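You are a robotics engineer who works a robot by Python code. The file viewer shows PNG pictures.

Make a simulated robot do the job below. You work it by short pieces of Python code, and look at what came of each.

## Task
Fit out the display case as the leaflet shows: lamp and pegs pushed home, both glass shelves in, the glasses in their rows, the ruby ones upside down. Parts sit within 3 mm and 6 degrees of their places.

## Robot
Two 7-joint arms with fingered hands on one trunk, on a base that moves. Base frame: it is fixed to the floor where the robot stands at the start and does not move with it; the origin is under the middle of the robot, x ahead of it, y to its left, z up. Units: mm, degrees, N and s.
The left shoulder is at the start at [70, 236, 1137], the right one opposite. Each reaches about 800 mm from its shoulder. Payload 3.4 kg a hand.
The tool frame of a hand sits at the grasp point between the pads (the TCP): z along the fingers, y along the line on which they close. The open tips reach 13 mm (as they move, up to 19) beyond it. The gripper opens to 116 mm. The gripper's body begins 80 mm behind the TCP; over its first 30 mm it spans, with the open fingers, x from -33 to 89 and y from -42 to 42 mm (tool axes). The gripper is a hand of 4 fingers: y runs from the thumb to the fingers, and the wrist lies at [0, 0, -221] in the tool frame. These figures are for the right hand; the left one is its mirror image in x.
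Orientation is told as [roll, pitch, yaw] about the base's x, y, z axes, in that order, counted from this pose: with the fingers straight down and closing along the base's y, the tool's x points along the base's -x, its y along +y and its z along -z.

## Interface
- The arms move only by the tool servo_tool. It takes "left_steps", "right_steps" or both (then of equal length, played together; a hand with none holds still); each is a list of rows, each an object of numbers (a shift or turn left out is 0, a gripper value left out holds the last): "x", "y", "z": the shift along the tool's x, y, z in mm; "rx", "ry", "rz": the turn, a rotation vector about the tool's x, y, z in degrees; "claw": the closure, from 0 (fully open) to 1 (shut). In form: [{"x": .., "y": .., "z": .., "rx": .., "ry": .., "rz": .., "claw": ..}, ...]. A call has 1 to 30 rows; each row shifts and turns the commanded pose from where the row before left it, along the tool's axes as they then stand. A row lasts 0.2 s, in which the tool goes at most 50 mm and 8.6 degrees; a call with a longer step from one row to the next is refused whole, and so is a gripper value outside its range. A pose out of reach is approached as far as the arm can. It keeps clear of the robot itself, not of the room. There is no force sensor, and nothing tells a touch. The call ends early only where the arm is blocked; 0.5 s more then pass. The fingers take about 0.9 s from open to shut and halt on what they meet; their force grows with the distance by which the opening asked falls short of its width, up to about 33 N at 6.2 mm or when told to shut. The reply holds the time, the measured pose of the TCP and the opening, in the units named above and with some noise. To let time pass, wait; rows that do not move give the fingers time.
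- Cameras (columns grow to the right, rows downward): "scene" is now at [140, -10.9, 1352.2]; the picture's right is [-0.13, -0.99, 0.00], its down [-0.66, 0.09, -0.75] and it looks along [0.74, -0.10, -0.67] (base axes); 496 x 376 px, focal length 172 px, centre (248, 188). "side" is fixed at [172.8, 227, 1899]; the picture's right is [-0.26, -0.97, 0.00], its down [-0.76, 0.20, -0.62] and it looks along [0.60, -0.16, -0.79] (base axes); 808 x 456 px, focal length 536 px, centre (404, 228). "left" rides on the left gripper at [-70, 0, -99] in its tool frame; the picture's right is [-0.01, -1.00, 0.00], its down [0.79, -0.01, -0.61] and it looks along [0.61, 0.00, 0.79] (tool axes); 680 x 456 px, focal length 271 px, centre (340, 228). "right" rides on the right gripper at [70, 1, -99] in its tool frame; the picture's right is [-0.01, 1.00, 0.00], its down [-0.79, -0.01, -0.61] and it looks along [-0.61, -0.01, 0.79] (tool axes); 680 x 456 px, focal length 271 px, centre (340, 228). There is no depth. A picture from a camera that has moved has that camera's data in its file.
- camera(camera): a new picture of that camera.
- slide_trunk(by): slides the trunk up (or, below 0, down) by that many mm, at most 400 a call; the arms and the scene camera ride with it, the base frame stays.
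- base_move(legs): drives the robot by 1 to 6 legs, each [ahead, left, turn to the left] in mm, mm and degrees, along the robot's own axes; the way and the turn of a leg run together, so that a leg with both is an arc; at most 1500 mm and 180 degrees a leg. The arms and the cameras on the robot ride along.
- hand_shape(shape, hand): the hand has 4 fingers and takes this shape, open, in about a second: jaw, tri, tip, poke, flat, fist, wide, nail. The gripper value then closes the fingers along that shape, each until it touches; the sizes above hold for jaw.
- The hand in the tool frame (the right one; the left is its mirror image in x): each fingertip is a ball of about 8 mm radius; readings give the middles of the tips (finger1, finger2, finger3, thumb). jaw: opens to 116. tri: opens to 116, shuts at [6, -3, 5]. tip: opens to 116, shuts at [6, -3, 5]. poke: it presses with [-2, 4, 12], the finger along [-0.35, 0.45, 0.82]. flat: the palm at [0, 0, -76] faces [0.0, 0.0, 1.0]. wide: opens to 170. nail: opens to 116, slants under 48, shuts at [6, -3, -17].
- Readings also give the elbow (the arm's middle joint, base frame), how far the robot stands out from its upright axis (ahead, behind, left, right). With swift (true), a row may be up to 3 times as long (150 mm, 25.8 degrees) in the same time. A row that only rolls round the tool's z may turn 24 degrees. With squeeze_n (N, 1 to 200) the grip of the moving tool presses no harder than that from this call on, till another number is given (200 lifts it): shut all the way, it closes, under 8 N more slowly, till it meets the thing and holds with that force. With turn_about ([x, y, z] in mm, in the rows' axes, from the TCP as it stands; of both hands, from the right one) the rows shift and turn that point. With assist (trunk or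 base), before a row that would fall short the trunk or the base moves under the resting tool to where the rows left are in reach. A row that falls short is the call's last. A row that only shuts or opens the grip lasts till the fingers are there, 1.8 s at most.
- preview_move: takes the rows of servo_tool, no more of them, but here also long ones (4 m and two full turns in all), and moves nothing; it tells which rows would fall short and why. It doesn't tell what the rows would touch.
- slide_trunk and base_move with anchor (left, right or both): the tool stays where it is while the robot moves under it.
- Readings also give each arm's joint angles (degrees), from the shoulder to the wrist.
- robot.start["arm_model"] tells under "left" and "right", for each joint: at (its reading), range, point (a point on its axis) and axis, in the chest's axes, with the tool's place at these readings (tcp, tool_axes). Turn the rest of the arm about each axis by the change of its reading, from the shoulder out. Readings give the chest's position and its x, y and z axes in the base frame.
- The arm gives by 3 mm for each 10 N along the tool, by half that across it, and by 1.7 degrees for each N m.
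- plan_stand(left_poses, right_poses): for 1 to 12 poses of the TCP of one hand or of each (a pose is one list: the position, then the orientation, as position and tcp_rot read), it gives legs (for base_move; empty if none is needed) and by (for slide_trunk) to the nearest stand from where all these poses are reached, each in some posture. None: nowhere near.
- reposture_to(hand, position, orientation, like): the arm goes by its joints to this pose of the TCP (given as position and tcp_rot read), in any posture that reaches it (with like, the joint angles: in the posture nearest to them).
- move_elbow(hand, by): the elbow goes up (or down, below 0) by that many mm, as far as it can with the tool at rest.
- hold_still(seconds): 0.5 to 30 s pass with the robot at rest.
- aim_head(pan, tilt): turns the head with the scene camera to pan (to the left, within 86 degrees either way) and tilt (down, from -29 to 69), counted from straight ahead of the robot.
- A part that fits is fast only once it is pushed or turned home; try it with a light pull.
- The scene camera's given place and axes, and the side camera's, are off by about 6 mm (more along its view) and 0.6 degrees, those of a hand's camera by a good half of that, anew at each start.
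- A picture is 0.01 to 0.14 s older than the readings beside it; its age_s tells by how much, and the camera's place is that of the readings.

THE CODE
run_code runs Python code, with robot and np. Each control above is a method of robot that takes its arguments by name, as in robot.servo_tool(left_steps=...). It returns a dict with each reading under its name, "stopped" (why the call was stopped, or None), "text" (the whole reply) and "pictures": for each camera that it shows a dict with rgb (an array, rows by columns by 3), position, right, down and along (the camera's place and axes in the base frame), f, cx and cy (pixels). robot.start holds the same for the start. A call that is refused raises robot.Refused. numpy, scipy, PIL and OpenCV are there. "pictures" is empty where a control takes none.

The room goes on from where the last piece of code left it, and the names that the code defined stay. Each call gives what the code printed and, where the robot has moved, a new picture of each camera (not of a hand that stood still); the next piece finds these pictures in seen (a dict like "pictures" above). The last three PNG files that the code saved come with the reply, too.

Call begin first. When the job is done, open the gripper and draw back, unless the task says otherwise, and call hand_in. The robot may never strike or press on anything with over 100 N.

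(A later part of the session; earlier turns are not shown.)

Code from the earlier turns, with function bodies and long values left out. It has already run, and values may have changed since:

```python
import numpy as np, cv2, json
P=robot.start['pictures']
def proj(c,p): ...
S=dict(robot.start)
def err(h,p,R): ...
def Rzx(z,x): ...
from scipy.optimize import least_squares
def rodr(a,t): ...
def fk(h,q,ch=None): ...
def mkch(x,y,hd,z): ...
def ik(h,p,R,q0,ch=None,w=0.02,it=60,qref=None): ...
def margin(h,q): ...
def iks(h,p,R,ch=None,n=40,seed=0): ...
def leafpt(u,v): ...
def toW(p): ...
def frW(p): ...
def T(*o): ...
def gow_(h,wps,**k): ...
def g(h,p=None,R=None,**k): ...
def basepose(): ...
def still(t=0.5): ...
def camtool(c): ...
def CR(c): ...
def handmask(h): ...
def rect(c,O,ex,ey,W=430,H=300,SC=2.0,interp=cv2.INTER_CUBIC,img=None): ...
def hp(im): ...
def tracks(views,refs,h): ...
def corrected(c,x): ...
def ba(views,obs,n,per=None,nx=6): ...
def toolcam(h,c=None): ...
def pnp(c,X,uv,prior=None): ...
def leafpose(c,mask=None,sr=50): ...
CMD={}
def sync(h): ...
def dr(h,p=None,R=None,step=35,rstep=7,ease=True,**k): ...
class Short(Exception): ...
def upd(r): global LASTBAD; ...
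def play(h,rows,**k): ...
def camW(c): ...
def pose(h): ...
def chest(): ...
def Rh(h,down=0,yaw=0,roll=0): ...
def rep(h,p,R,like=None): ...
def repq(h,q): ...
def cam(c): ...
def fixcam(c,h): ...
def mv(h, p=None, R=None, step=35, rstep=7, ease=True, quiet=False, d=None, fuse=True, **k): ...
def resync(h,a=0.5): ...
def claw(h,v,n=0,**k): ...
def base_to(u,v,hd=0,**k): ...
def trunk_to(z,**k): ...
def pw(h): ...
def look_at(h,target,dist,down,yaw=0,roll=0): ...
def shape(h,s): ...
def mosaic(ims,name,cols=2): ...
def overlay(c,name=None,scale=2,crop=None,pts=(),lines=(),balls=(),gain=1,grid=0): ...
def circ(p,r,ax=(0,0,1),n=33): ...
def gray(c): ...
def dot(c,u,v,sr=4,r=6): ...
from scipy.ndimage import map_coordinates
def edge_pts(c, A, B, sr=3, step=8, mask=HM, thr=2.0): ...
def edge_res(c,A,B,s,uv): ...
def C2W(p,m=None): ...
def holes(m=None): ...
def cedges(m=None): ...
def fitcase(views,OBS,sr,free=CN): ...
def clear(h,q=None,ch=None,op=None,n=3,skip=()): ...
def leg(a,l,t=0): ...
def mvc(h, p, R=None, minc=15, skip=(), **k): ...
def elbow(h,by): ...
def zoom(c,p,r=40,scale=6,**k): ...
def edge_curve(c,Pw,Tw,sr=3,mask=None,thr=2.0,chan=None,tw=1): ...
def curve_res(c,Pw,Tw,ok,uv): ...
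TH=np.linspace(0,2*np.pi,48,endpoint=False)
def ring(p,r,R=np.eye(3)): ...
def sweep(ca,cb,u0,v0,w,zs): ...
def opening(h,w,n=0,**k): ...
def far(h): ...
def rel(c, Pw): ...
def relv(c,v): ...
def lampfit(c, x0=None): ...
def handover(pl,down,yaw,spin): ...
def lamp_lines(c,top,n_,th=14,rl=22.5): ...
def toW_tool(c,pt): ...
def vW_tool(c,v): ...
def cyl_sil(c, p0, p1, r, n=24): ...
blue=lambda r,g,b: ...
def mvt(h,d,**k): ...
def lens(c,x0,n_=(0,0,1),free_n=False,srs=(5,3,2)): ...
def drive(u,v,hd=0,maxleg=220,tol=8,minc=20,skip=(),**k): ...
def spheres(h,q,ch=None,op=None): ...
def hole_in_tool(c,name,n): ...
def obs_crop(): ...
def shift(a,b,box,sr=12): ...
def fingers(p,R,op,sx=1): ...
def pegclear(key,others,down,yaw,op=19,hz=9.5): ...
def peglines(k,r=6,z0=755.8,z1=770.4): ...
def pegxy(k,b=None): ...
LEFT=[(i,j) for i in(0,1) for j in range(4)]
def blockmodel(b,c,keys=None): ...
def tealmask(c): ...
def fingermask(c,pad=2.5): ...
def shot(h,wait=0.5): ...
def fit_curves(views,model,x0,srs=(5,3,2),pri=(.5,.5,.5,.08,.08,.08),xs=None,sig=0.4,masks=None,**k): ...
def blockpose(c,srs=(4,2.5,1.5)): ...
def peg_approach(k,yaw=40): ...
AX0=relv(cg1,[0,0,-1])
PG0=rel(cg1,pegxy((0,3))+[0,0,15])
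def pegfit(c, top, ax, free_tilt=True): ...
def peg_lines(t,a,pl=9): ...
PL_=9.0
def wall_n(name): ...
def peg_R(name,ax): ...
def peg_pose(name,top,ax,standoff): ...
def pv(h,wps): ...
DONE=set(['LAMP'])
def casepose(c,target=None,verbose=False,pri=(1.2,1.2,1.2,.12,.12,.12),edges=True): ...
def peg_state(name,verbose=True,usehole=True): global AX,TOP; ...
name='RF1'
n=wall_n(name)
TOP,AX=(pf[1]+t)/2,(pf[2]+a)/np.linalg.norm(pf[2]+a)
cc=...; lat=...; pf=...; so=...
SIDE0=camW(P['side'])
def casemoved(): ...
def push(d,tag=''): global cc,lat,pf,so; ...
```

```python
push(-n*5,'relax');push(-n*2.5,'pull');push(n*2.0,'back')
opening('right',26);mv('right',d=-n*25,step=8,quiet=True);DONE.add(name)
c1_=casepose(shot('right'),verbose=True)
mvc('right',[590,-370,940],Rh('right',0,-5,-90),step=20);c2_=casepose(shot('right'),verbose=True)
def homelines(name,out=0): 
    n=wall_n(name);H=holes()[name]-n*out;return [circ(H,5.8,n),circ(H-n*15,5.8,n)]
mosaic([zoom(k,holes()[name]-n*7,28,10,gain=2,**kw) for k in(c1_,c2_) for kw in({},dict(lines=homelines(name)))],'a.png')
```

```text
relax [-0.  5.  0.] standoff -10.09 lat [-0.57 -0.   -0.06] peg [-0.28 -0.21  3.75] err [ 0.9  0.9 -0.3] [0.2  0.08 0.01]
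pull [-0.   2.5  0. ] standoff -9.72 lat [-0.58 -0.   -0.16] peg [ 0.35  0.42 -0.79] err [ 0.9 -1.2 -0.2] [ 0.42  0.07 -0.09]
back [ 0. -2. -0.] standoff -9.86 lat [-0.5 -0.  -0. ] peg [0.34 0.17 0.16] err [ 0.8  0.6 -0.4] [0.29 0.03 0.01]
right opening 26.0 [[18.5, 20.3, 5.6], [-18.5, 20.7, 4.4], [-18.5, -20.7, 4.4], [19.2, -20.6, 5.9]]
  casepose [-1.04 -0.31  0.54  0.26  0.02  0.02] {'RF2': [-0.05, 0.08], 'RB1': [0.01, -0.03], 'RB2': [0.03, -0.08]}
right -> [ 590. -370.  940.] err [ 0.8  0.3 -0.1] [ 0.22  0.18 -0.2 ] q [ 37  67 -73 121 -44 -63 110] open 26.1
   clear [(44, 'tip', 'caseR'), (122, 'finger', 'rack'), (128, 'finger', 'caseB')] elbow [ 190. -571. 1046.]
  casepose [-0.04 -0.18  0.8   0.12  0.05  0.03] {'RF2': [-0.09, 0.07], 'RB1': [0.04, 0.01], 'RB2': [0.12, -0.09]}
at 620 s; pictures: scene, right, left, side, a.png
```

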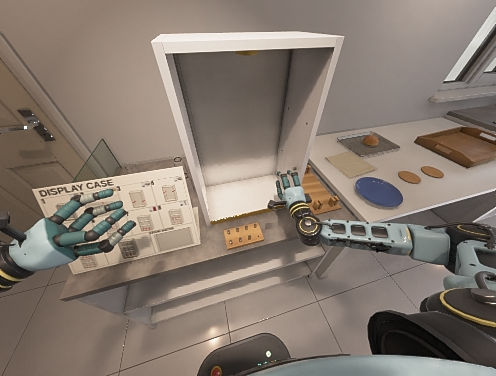

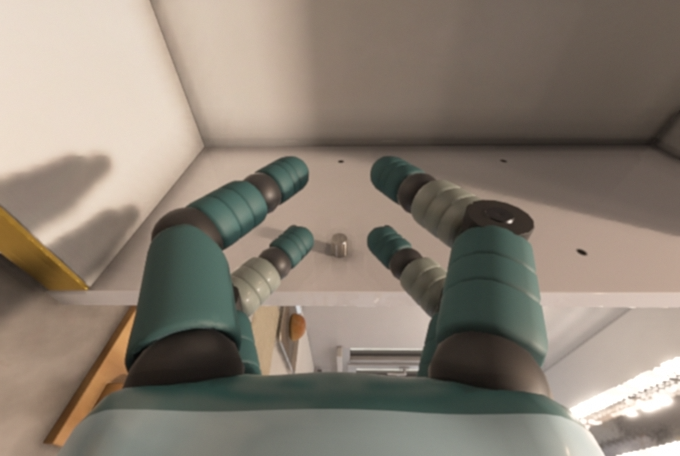

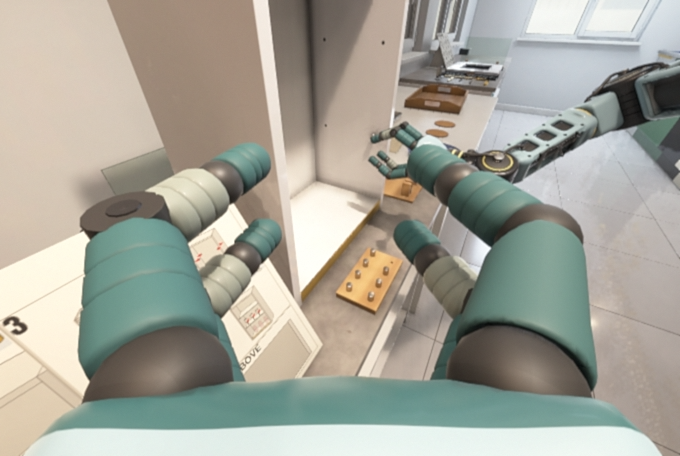

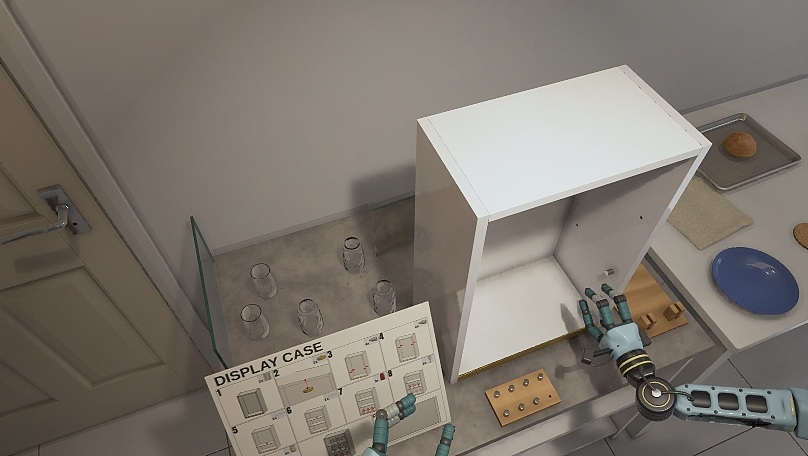

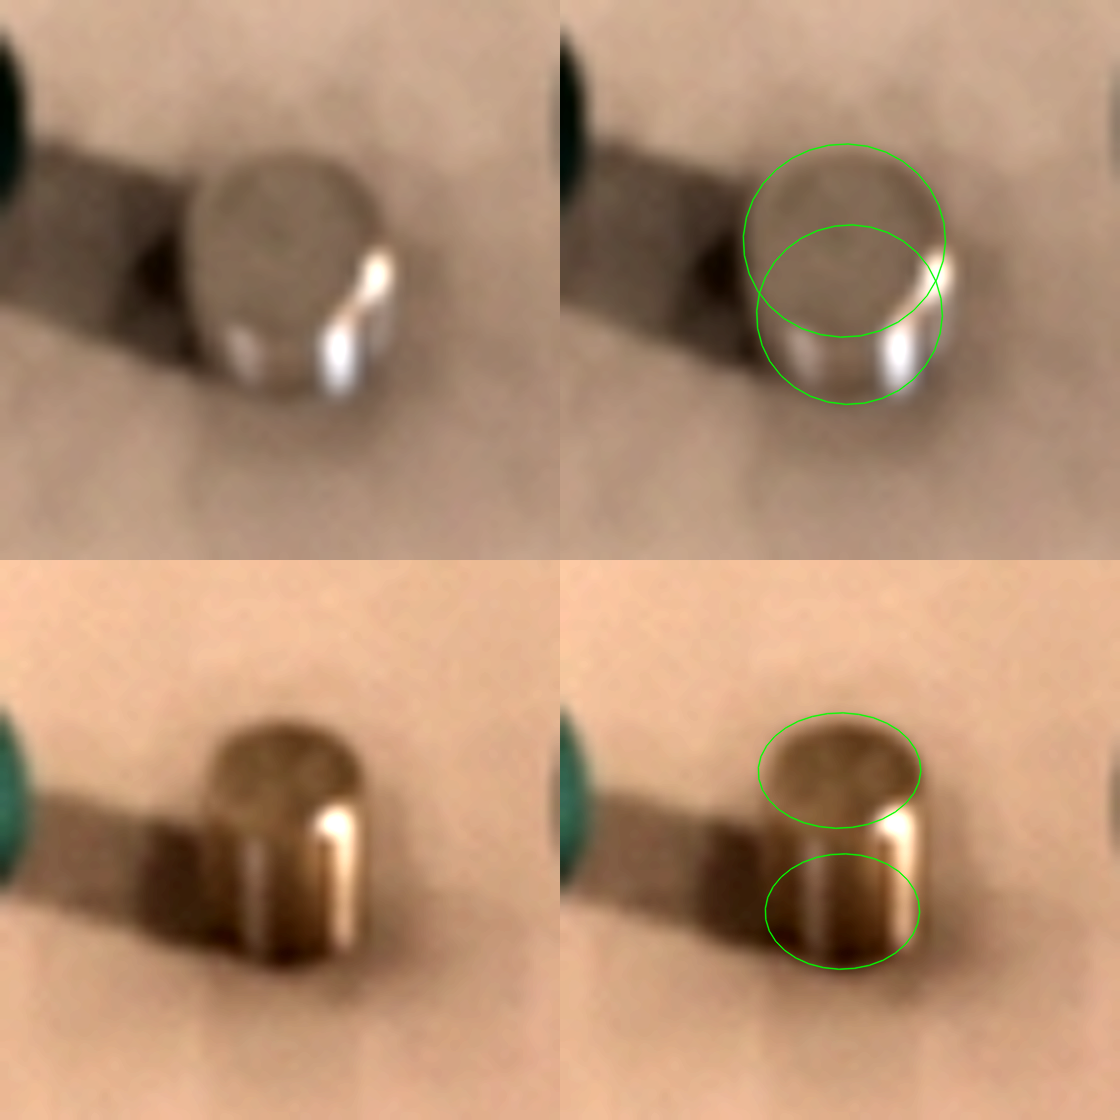

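```python
def hole_arc(c,name):
    # lower arc of a partly hidden hole
    H=holes()[name];n=wall_n(name);R=Rzx(n,c['down']);P_,T_=ring(H,2.95,R);k=np.cos(TH)>0.55
    return P_[k],T_[k]
_casepose=casepose
def casepose(c,target=None,verbose=False,pri=(1.2,1.2,1.2,.12,.12,.12),arc=None):
    m=fingermask(c) if 'tips' in c else None;H=holes();ob=[]
    for n,p in H.items():
        if n in DONE or n==arc or (p-c['position'])@c['along']<40:continue
        uv=proj(c,p);r=int(np.clip(2.8*271/((p-c['position'])@c['along'])*1.25+3.5,5,11))
        if not(r+6<uv[0]<673-r and r+6<uv[1]<449-r):continue
        if n!=target and m is not None and m[int(uv[1])-r+2:int(uv[1])+r-1,int(uv[0])-r+2:int(uv[0])+r-1].min()==0:continue
        q,mx,ar=dot(c,*uv,sr=4,r=r)
        if mx>0.4: ob.append((n,p,q))
    ed=[e_ for i,e_ in enumerate(cedges()) if i in(0,1,4,6,7,8)];cc=c
    for sr in(3,2,1.5):
        E=[edge_pts(cc,A,B,sr,mask=m) for A,B in ed]
        if arc: Pa,Ta=hole_arc(cc,arc);Ea=edge_curve(cc,Pa,Ta,sr=min(sr,2.5),thr=8,tw=0)
        def res(x):
            k=corrected(c,x);r=[(proj(k,p)-q)/(0.1 if n==target else 0.2) for n,p,q in ob]
            r+=[edge_res(k,A,B,s,uv)/2.5 for (A,B),(s,uv) in zip(ed,E) if len(s)]
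            if arc:r.append(curve_res(k,Pa,Ta,*Ea)/0.4)
            return np.concatenate(r+[x/np.array(pri)])
        s=least_squares(res,np.zeros(6),loss='soft_l1');cc=corrected(c,s.x)
    if verbose: print('  casepose',s.x,{n:(proj(cc,p)-q).round(2).tolist() for n,p,q in ob},('arc',int(Ea[0].sum()),curve_res(cc,Pa,Ta,*Ea).round(1)[::3]) if arc else '')
    cc['seen']=[o[0] for o in ob];return cc
def peg_state(name,verbose=True,mode='hole'):
    c=shot('right')
    if mode=='none': DONE.add(name)
    try: cc=casepose(c,name if mode=='hole' else None,verbose,arc=name if mode=='arc' else None)
    finally: DONE.discard(name)
    x,t,a,e=pegfit(c,PG0,AX0)
    ht=rel(cc,holes()[name]);nt=relv(cc,wall_n(name));tip=TOP+AX*(15+PL_);v=ht-tip;so=v@nt;lat=CMD['right'][1]@(v-so*nt)
    print('%s standoff %.2f'%(mode,so),'lat',lat,'peg',x,round(e,2),'err',err('right',*CMD['right'])[0],cc['seen'])
    return cc,so,lat,(x,t,a,e)
def peg_pick(k,yaw=40):
    global AX0,PG0,TOP,AX
    mvc('right',[540,-290,880],Rh('right',25,20),quiet=True)
    c=peg_approach(k,yaw)
    opening('right',16);opening('right',3,squeeze_n=25);still(0.7)
    c1,dx,e=blockpose(shot('right'));AX0=relv(c1,[0,0,-1]);PG0=rel(c1,pegxy(k)+[0,0,15]);print('grip',PG0,AX0,S['right_fingertips'])
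    mv('right',d=[0,0,14],step=3,quiet=True);mv('right',d=[0,0,35],step=12,quiet=True);LEFT.remove(k)
    c2=shot('right');x,TOP,AX,e=pegfit(c2,PG0,AX0);print('lifted',x,e)
    ok=abs(x[0])<1 and abs(x[1])<1.2 and abs(x[2])<3 and 8.5<abs(S['right_fingertips'][1][1])<13
    if e>0.06: TOP,AX=PG0+(TOP-PG0)*0.3,AX0
    return ok,[overlay(k_,None,6,(300,205,380,285)) for k_ in(c,c1,c2)]
def peg_goto(name):
    s=1 if name[0]=='L' else -1
    w1=(np.array([580,-260+10*s,930.]),Rh('right',15,12*s+5,45*s));w2=peg_pose(name,TOP,AX,70);w3=peg_pose(name,TOP,AX,25)
    w15=(np.array([max(630,w2[0][0]-60),w2[0][1],940 if name[2]=='1' else 1040]),w2[1])
    if not pv('right',[w1,w15,w2,w3]): raise Short('preview')
    mvc('right',*w1,quiet=True);mvc('right',*w15,quiet=True);mvc('right',*w2,minc=3,quiet=True,step=25);mvc('right',*w3,minc=3,step=15)
ok,ims=peg_pick((0,2));print(ok)
if ok:
    name='RB1';n=wall_n(name);peg_goto(name);cc,so,lat,pf=peg_state(name)
    overlay(cc,'b.png',2,lines=cedges(),pts=holes().values())
mosaic(ims,'a.png',3)
```

```text
right opening 22.7 [[18.5, 15.2, 3.6], [-18.8, 17.4, 3.7], [-19.1, -18.5, 3.0], [19.2, -17.9, 3.8]]
peg in tool [-35.8   -0.6   12.84] move [ -1.62  -0.57 -12.47] fit 0.13 [ 0.04 -0.14  0.1   0.03  0.03  0.06]
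peg in tool [-24.13  -0.19   8.35] move [ 0.13  0.36 -6.12] fit 0.12 [-1.09  0.07 -0.49  0.04  0.07  0.01]
peg in tool [-18.57   0.74   5.13] move [ 0.72 -0.35  0.31] fit 0.12 [-0.42 -0.19  0.46  0.22  0.06  0.05]
peg in tool [-18.94  -0.19   5.3 ] move [ 0.1   0.33 -0.1 ] fit 0.12 [-0.25  0.79 -0.48  0.04  0.09  0.  ]
right opening 15.4 [[19.6, 15.1, 4.5], [-19.2, 15.8, 4.9], [-19.5, -16.0, 4.2], [18.6, -15.5, 4.7]]
right opening 8.9 [[18.5, 4.0, 1.7], [-18.3, 10.1, 3.5], [-19.6, -10.4, 4.2], [18.6, -5.8, 1.6]]
grip [-14.62  -0.17   2.79] [-0.87 -0.    0.49] [[18.5, 4.0, 1.7], [-18.3, 10.1, 3.5], [-19.6, -10.4, 4.2], [18.6, -5.8, 1.6]]
lifted [-0.1   0.06  0.25] 0.03558155842300802
True
right -> [ 773.05 -377.19  938.57] err [ 2.3  0.4 -0.5] [ 0.12 -0.05  0.14] q [ 57  25 -74  63 -32 -66 104] open 8.9
   clear [(10, 'tip', 'caseK'), (36, 'tip', 'caseR'), (106, 'wrist', 'caseB')] elbow [ 327. -423. 1016.]
  casepose [-0.54  0.1   0.27  0.    0.03  0.03] {'RB1': [-0.01, -0.01], 'RB2': [0.01, 0.02]} 
hole standoff 24.99 lat [-1.5  -0.    1.44] peg [ 0.26 -1.45  5.79] 0.11 err [ 1.9  0.4 -0.3] ['RB1', 'RB2']
at 648 s; pictures: scene, right, left, side, b.png, a.png
```

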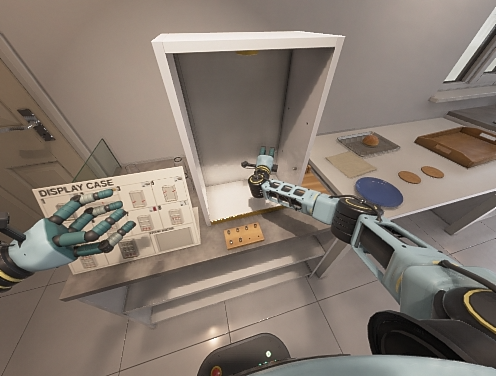

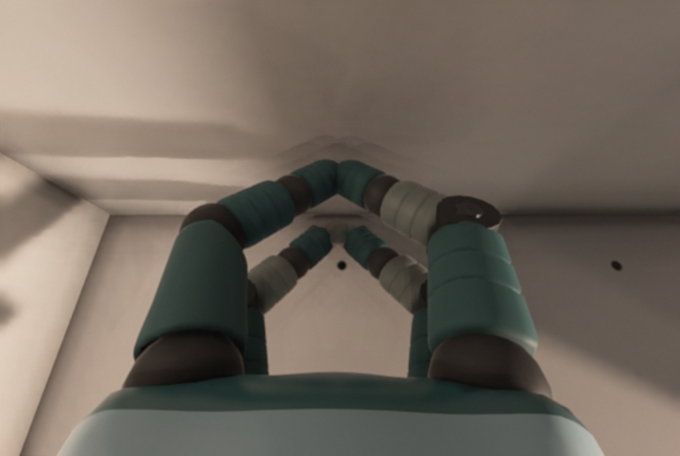

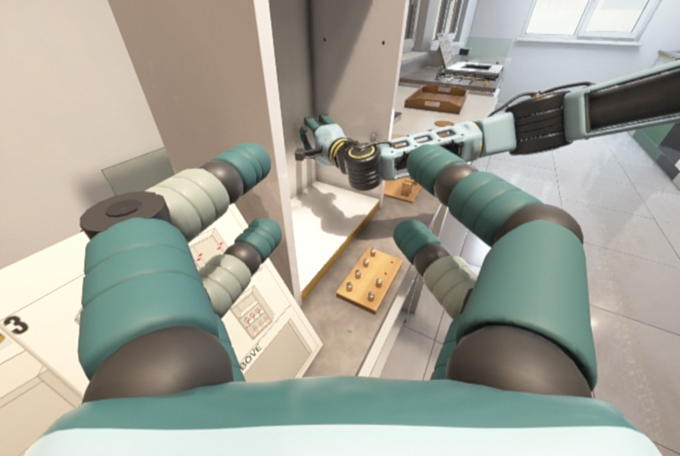

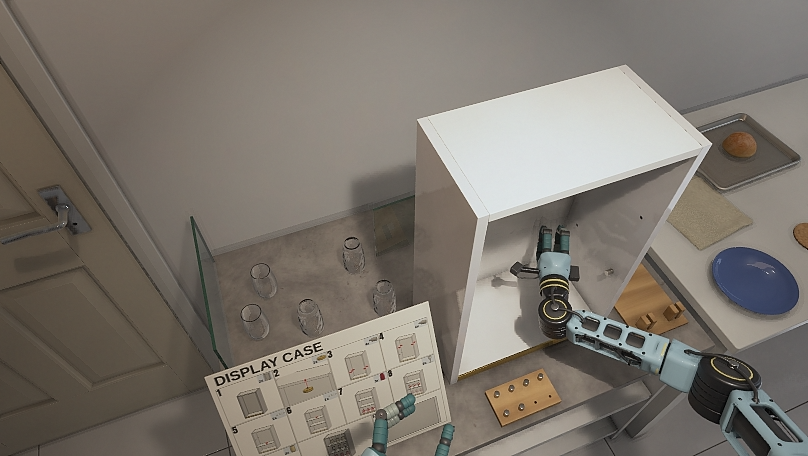

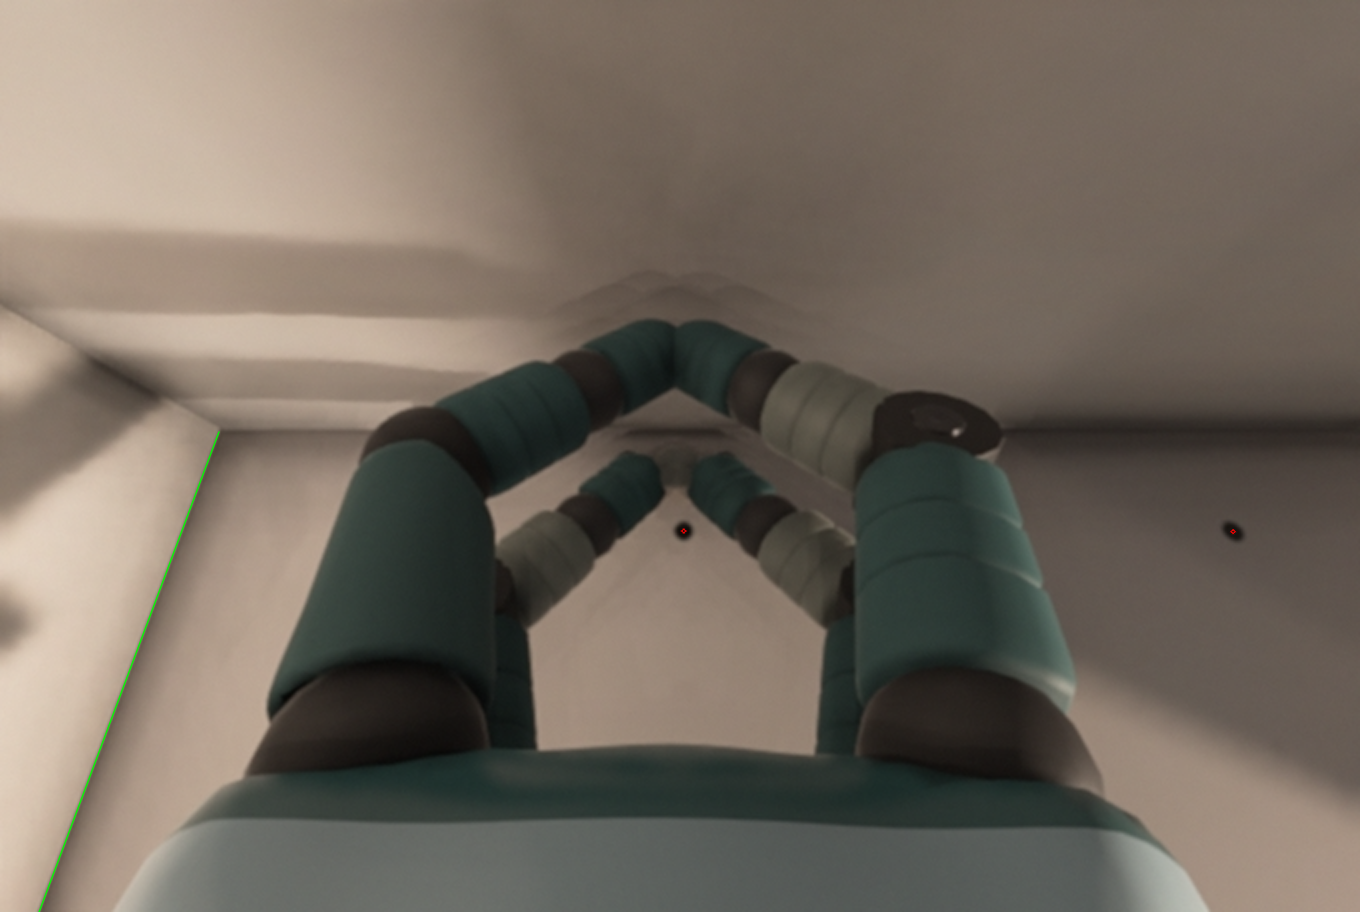

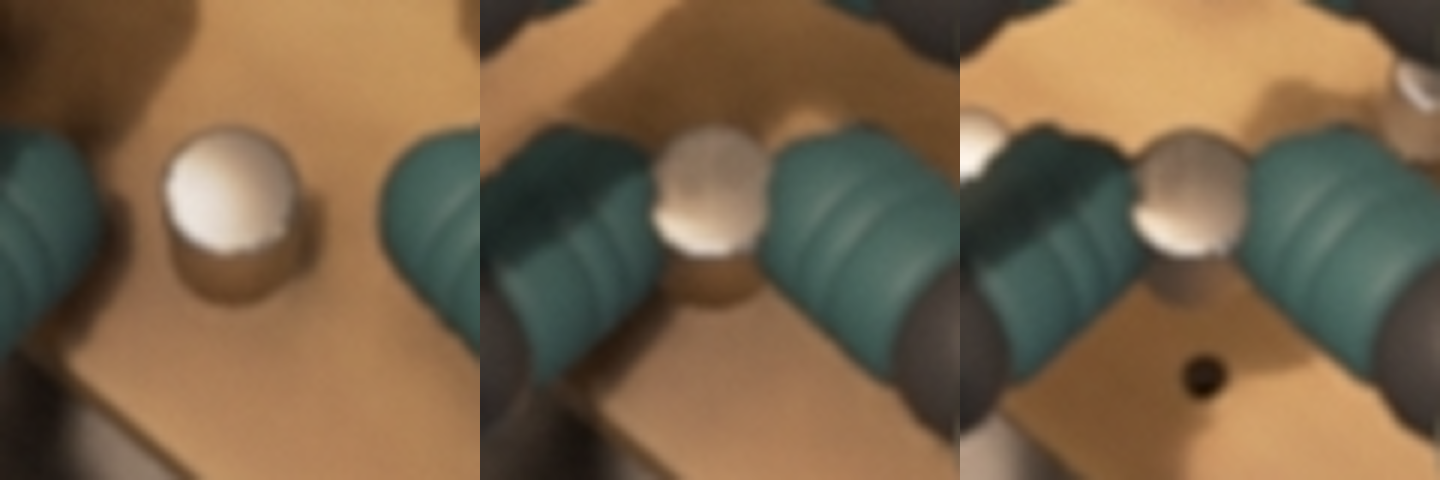

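```python
c=shot('right',1.5);print(S['right_fingertips'],S['right_opening'])
tc=toolcam('right',cc)
mosaic([overlay(cc,None,10,(305,210,375,275),gain=2,grid=10),overlay(tc,None,10,(305,210,375,275),gain=2,lines=peg_lines(TOP,AX)),overlay(c,None,10,(305,210,375,275),gain=2,grid=10),overlay(c,None,10,(305,210,375,275),gain=2,grid=10)],'a.png')
```

```text
[[18.5, 4.0, 1.7], [-18.9, 8.6, 2.9], [-19.6, -10.4, 4.2], [18.6, -5.8, 1.6]] 8.9
at 649 s; pictures: scene, side, a.png
```

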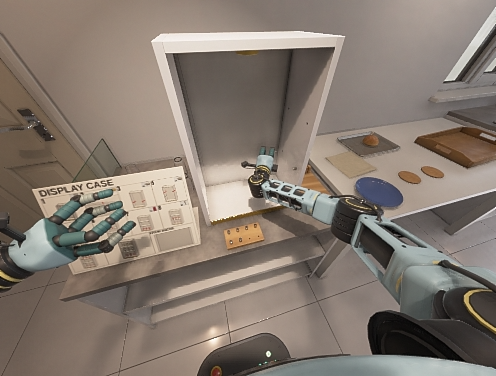

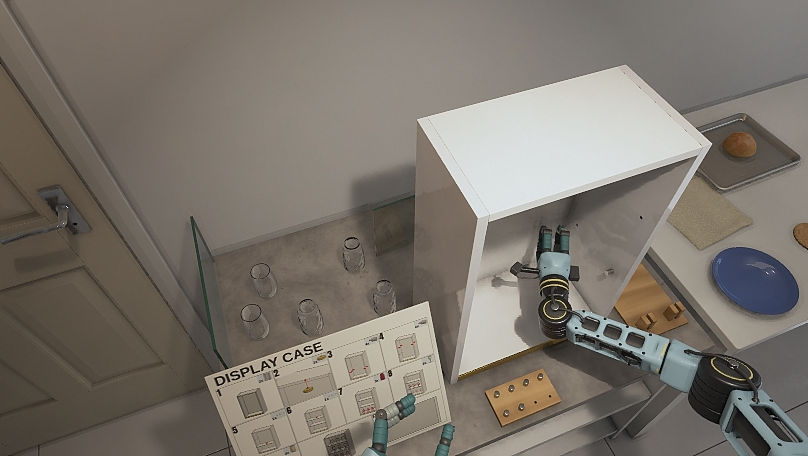

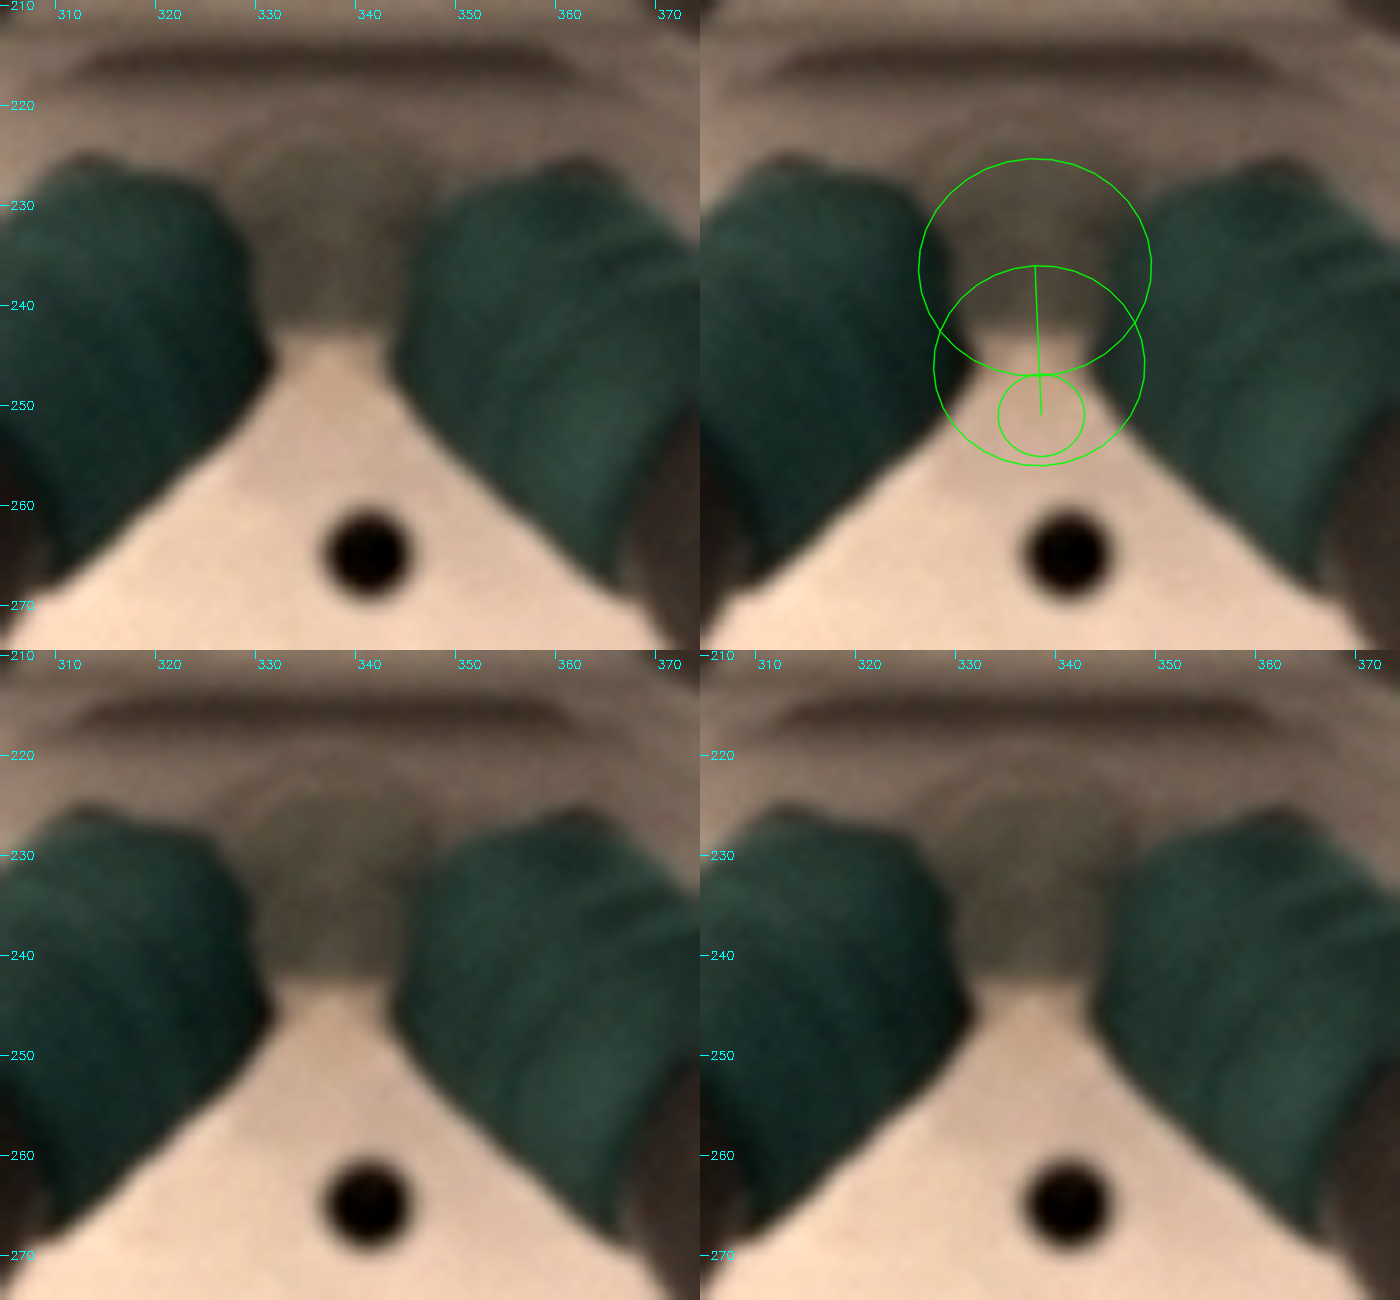

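```python
def face_edge(c,top,ax):
    # sideways creep of the peg, from the lower edge of its end face
    tc=toolcam('right',c);e2=np.cross(ax,[0,1.,0]);e2/=np.linalg.norm(e2)
    u,v=proj(tc,top+e2*5.8);G=cv2.GaussianBlur(gray(c),(0,0),0.6);k=np.arange(-11,4,0.25);pr=np.mean([map_coordinates(G,[v+k,np.full_like(k,u+o)],order=1) for o in(-1,0,1)],0)
    g_=abs(pr[4:]-pr[:-4]);j=g_.argmax();w=np.clip(g_-0.7*g_[j],0,None)*(abs(np.arange(len(g_))-j)<7);o=(w*k[2:-2]).sum()/w.sum()
    return o/(proj(tc,top+e2*6.8)[1]-v),g_[j]
TOP0,AXs=TOP.copy(),AX.copy();E2=np.cross(AX,[0,1.,0]);E2/=np.linalg.norm(E2)
FE0=-0.15
print(face_edge(cc,TOP0,AX),face_edge(c,TOP0,AX))
def state2(mode,wait=0.5):
    global TOP
    c=shot('right',wait)
    if mode=='none': DONE.add(name)
    try: cc=casepose(c,name if mode=='hole' else None,False,arc=name if mode=='arc' else None)
    finally: DONE.discard(name)
    fe,gs=face_edge(c,TOP0,AX)
    if gs>4: TOP=TOP0+E2*(fe-FE0)
    ht=rel(cc,holes()[name]);nt=relv(cc,wall_n(name));v=ht-(TOP+AX*(15+PL_));so=v@nt;lat=CMD['right'][1]@(v-so*nt)
    print('t',S['t'],mode,'standoff %.2f'%so,'lat',lat,'creep %.2f (%.0f)'%(fe-FE0,gs),'err',err('right',*CMD['right'])[0],cc['seen'],'tips',S['right_fingertips'][1][1],S['right_fingertips'][2][1])
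    return cc,so,lat
TOP0=TOP0+[0,-0.2,0]
cc,so,lat=state2('hole',0);ims=[]
mv('right',d=lat+n*(so-11),step=8,quiet=True,ease=False,squeeze_n=10);cc,so,lat=state2('arc',0);ims.append(cc)
mv('right',d=lat+n*(so-2),step=5,quiet=True,ease=False);cc,so,lat=state2('none',0);ims.append(cc)
mv('right',d=lat*0.8+n*(so+2.5),step=1.5,quiet=True,ease=False);cc,so,lat=state2('none',0);ims.append(cc)
mosaic([overlay(k,None,8,(305,205,375,275),gain=2,lines=[circ(holes()[name],2.9,n)]) for k in ims],'a.png',3)
```

```text
(np.float64(-1.9193488199807192), np.float32(12.280098)) (np.float64(-1.9175712320970497), np.float32(12.167366))
t 649.3 hole standoff 25.05 lat [-3.28 -0.    1.63] creep -1.75 (13) err [ 1.9  0.4 -0.3] ['RB1', 'RB2'] tips 8.6 -10.4
t 650.3 arc standoff 11.44 lat [-0.02 -0.   -0.07] creep -1.86 (13) err [ 1.3  1.  -0.1] ['RB2'] tips 9.4 -12.4
t 651.5 none standoff 2.58 lat [ 1.07  0.   -0.94] creep -1.96 (11) err [-0.3  0.6  0.7] ['RB2'] tips 9.4 -12.4
t 652.8 none standoff -3.01 lat [3.8  0.01 0.12] creep 1.79 (11) err [ 1.3 -0.1 -0.6] ['RB2'] tips 6.6 -8.0
at 653 s; pictures: scene, right, side, a.png
```

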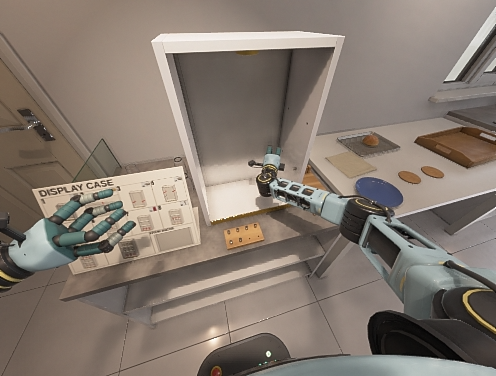

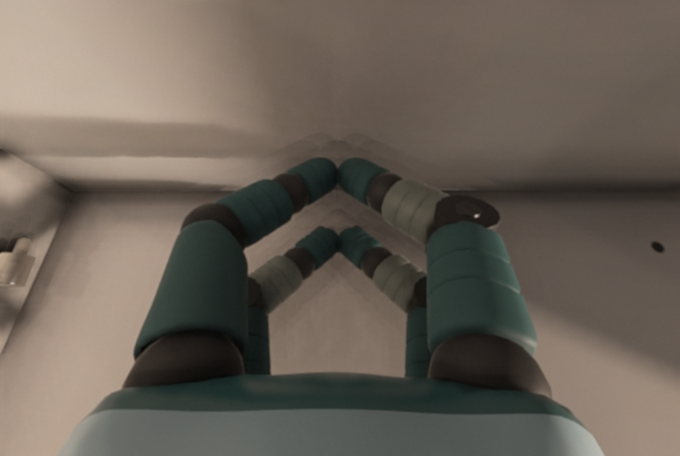

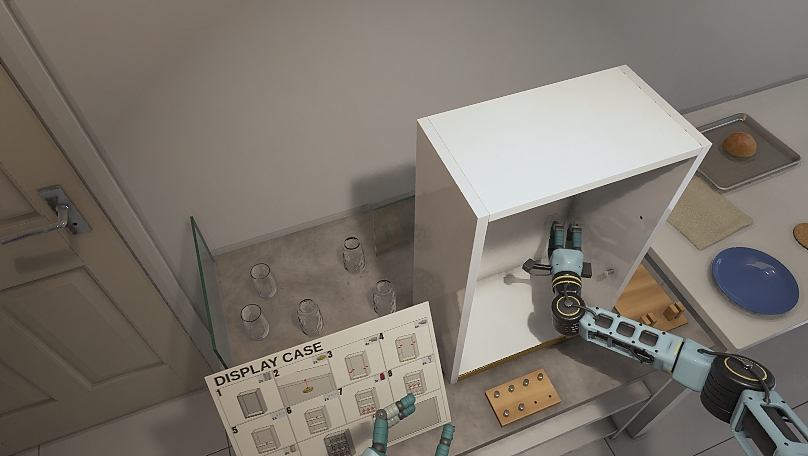

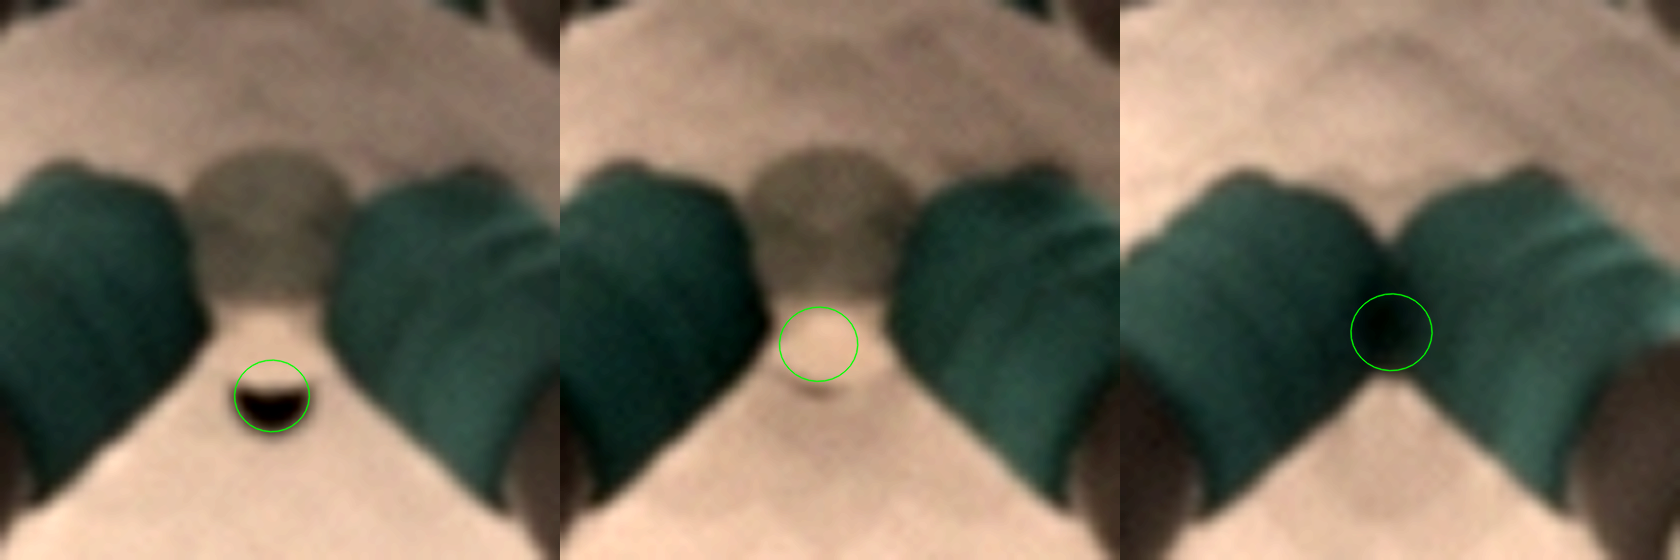

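```python
mv('right',d=-n*50,step=15,quiet=True)
mvc('right',[700,-320,920],Rh('right',15,-15,-45),step=25)
mvc('right',[660,-320,890],Rh('right',25,0,0),step=25)
opening('right',60,squeeze_n=15)
cf=casepose(shot('right'),verbose=True);overlay(cf,'a.png',2,grid=20);print(casemoved())
```

```text
right -> [ 700. -320.  920.] err [ 2.7 -0.8  0.8] [ 0.09 -0.09 -0.13] q [ 43  37 -60  96 -19 -65 126] open 2.9
   clear [(83, 'finger', 'caseR'), (84, 'tip', 'caseK'), (113, 'finger', 'caseB')] elbow [ 275. -479.  988.]
right -> [ 660. -320.  890.] err [ 1.6 -0.1 -0.1] [ 0.17 -0.   -0.04] q [ 29  46 -46 107  -1 -52 151] open 2.9
   clear [(73, 'hand', 'caseR'), (93, 'tip', 'caseB'), (117, 'box', 'block')] elbow [ 220. -513.  975.]
right opening 59.2 [[18.8, 36.6, 4.4], [-18.8, 36.8, 4.4], [-18.8, -37.9, 4.6], [18.9, -37.9, 5.3]]
  casepose [-0.09 -0.4  -0.17  0.02 -0.01  0.01] {} 
[[0.0, 0.0], [0.0, 0.0], [0.0, 0.0], [0.0, 0.0]]
at 661 s; pictures: scene, right, left, side, a.png
```

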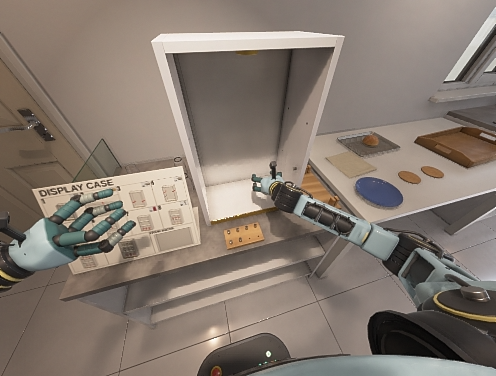

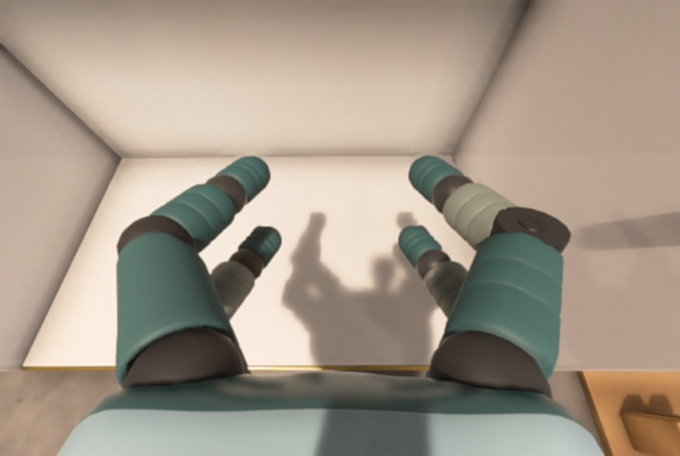

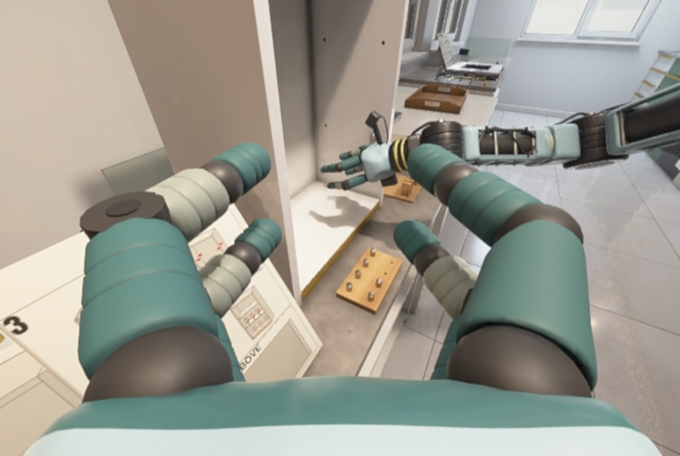

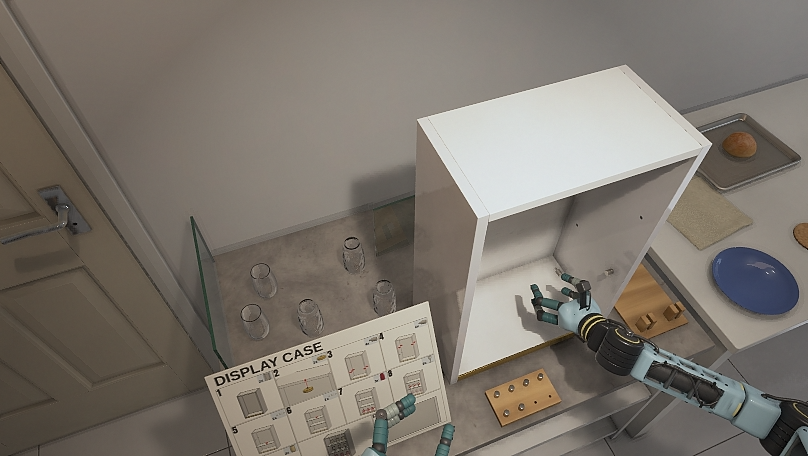

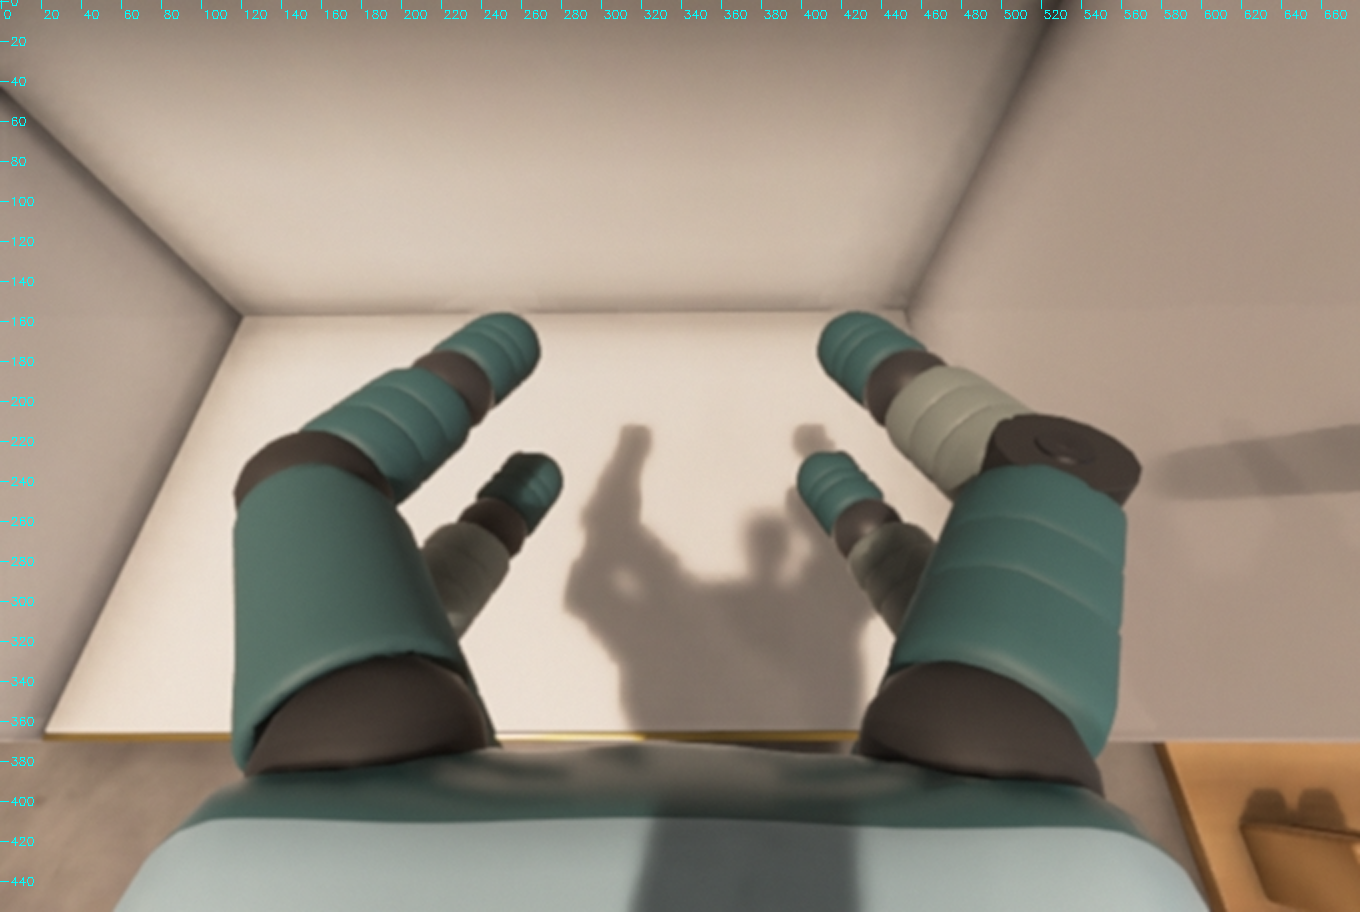

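```python
mvc('right',[720,-360,860],Rh('right',25,-35),step=20)
cf=casepose(shot('right'),verbose=True)
mvc('right',[735,-375,825],Rh('right',35,-45),step=20)
cf2=casepose(shot('right'),verbose=True)
mosaic([zoom(k,[775,-425,776],50,6,grid=10) for k in(cf,cf2)],'a.png')
```

```text
right -> [ 720. -360.  860.] err [ 1.7 -0.1 -0.4] [0.29 0.04 0.25] q [ 36  14 -36  74 -30 -70 162] open 59.8
   clear [(35, 'tip', 'caseR'), (46, 'tip', 'caseK'), (62, 'tip', 'caseB')] elbow [ 283. -384.  942.]
  casepose [ 0.58  0.02 -0.06 -0.    0.02  0.  ] {} 
right -> [ 735. -375.  825.] err [ 1.  -0.5 -0.8] [ 0.05 -0.19 -0.05] q [ 45   5 -32  52 -27 -71 165] open 59.8
   clear [(20, 'tip', 'caseR'), (24, 'tip', 'caseK'), (28, 'tip', 'caseB')] elbow [ 318. -345.  972.]
  casepose [ 0.53 -0.94 -0.06  0.03  0.01 -0.  ] {}
at 665 s; pictures: scene, right, left, side, a.png
```

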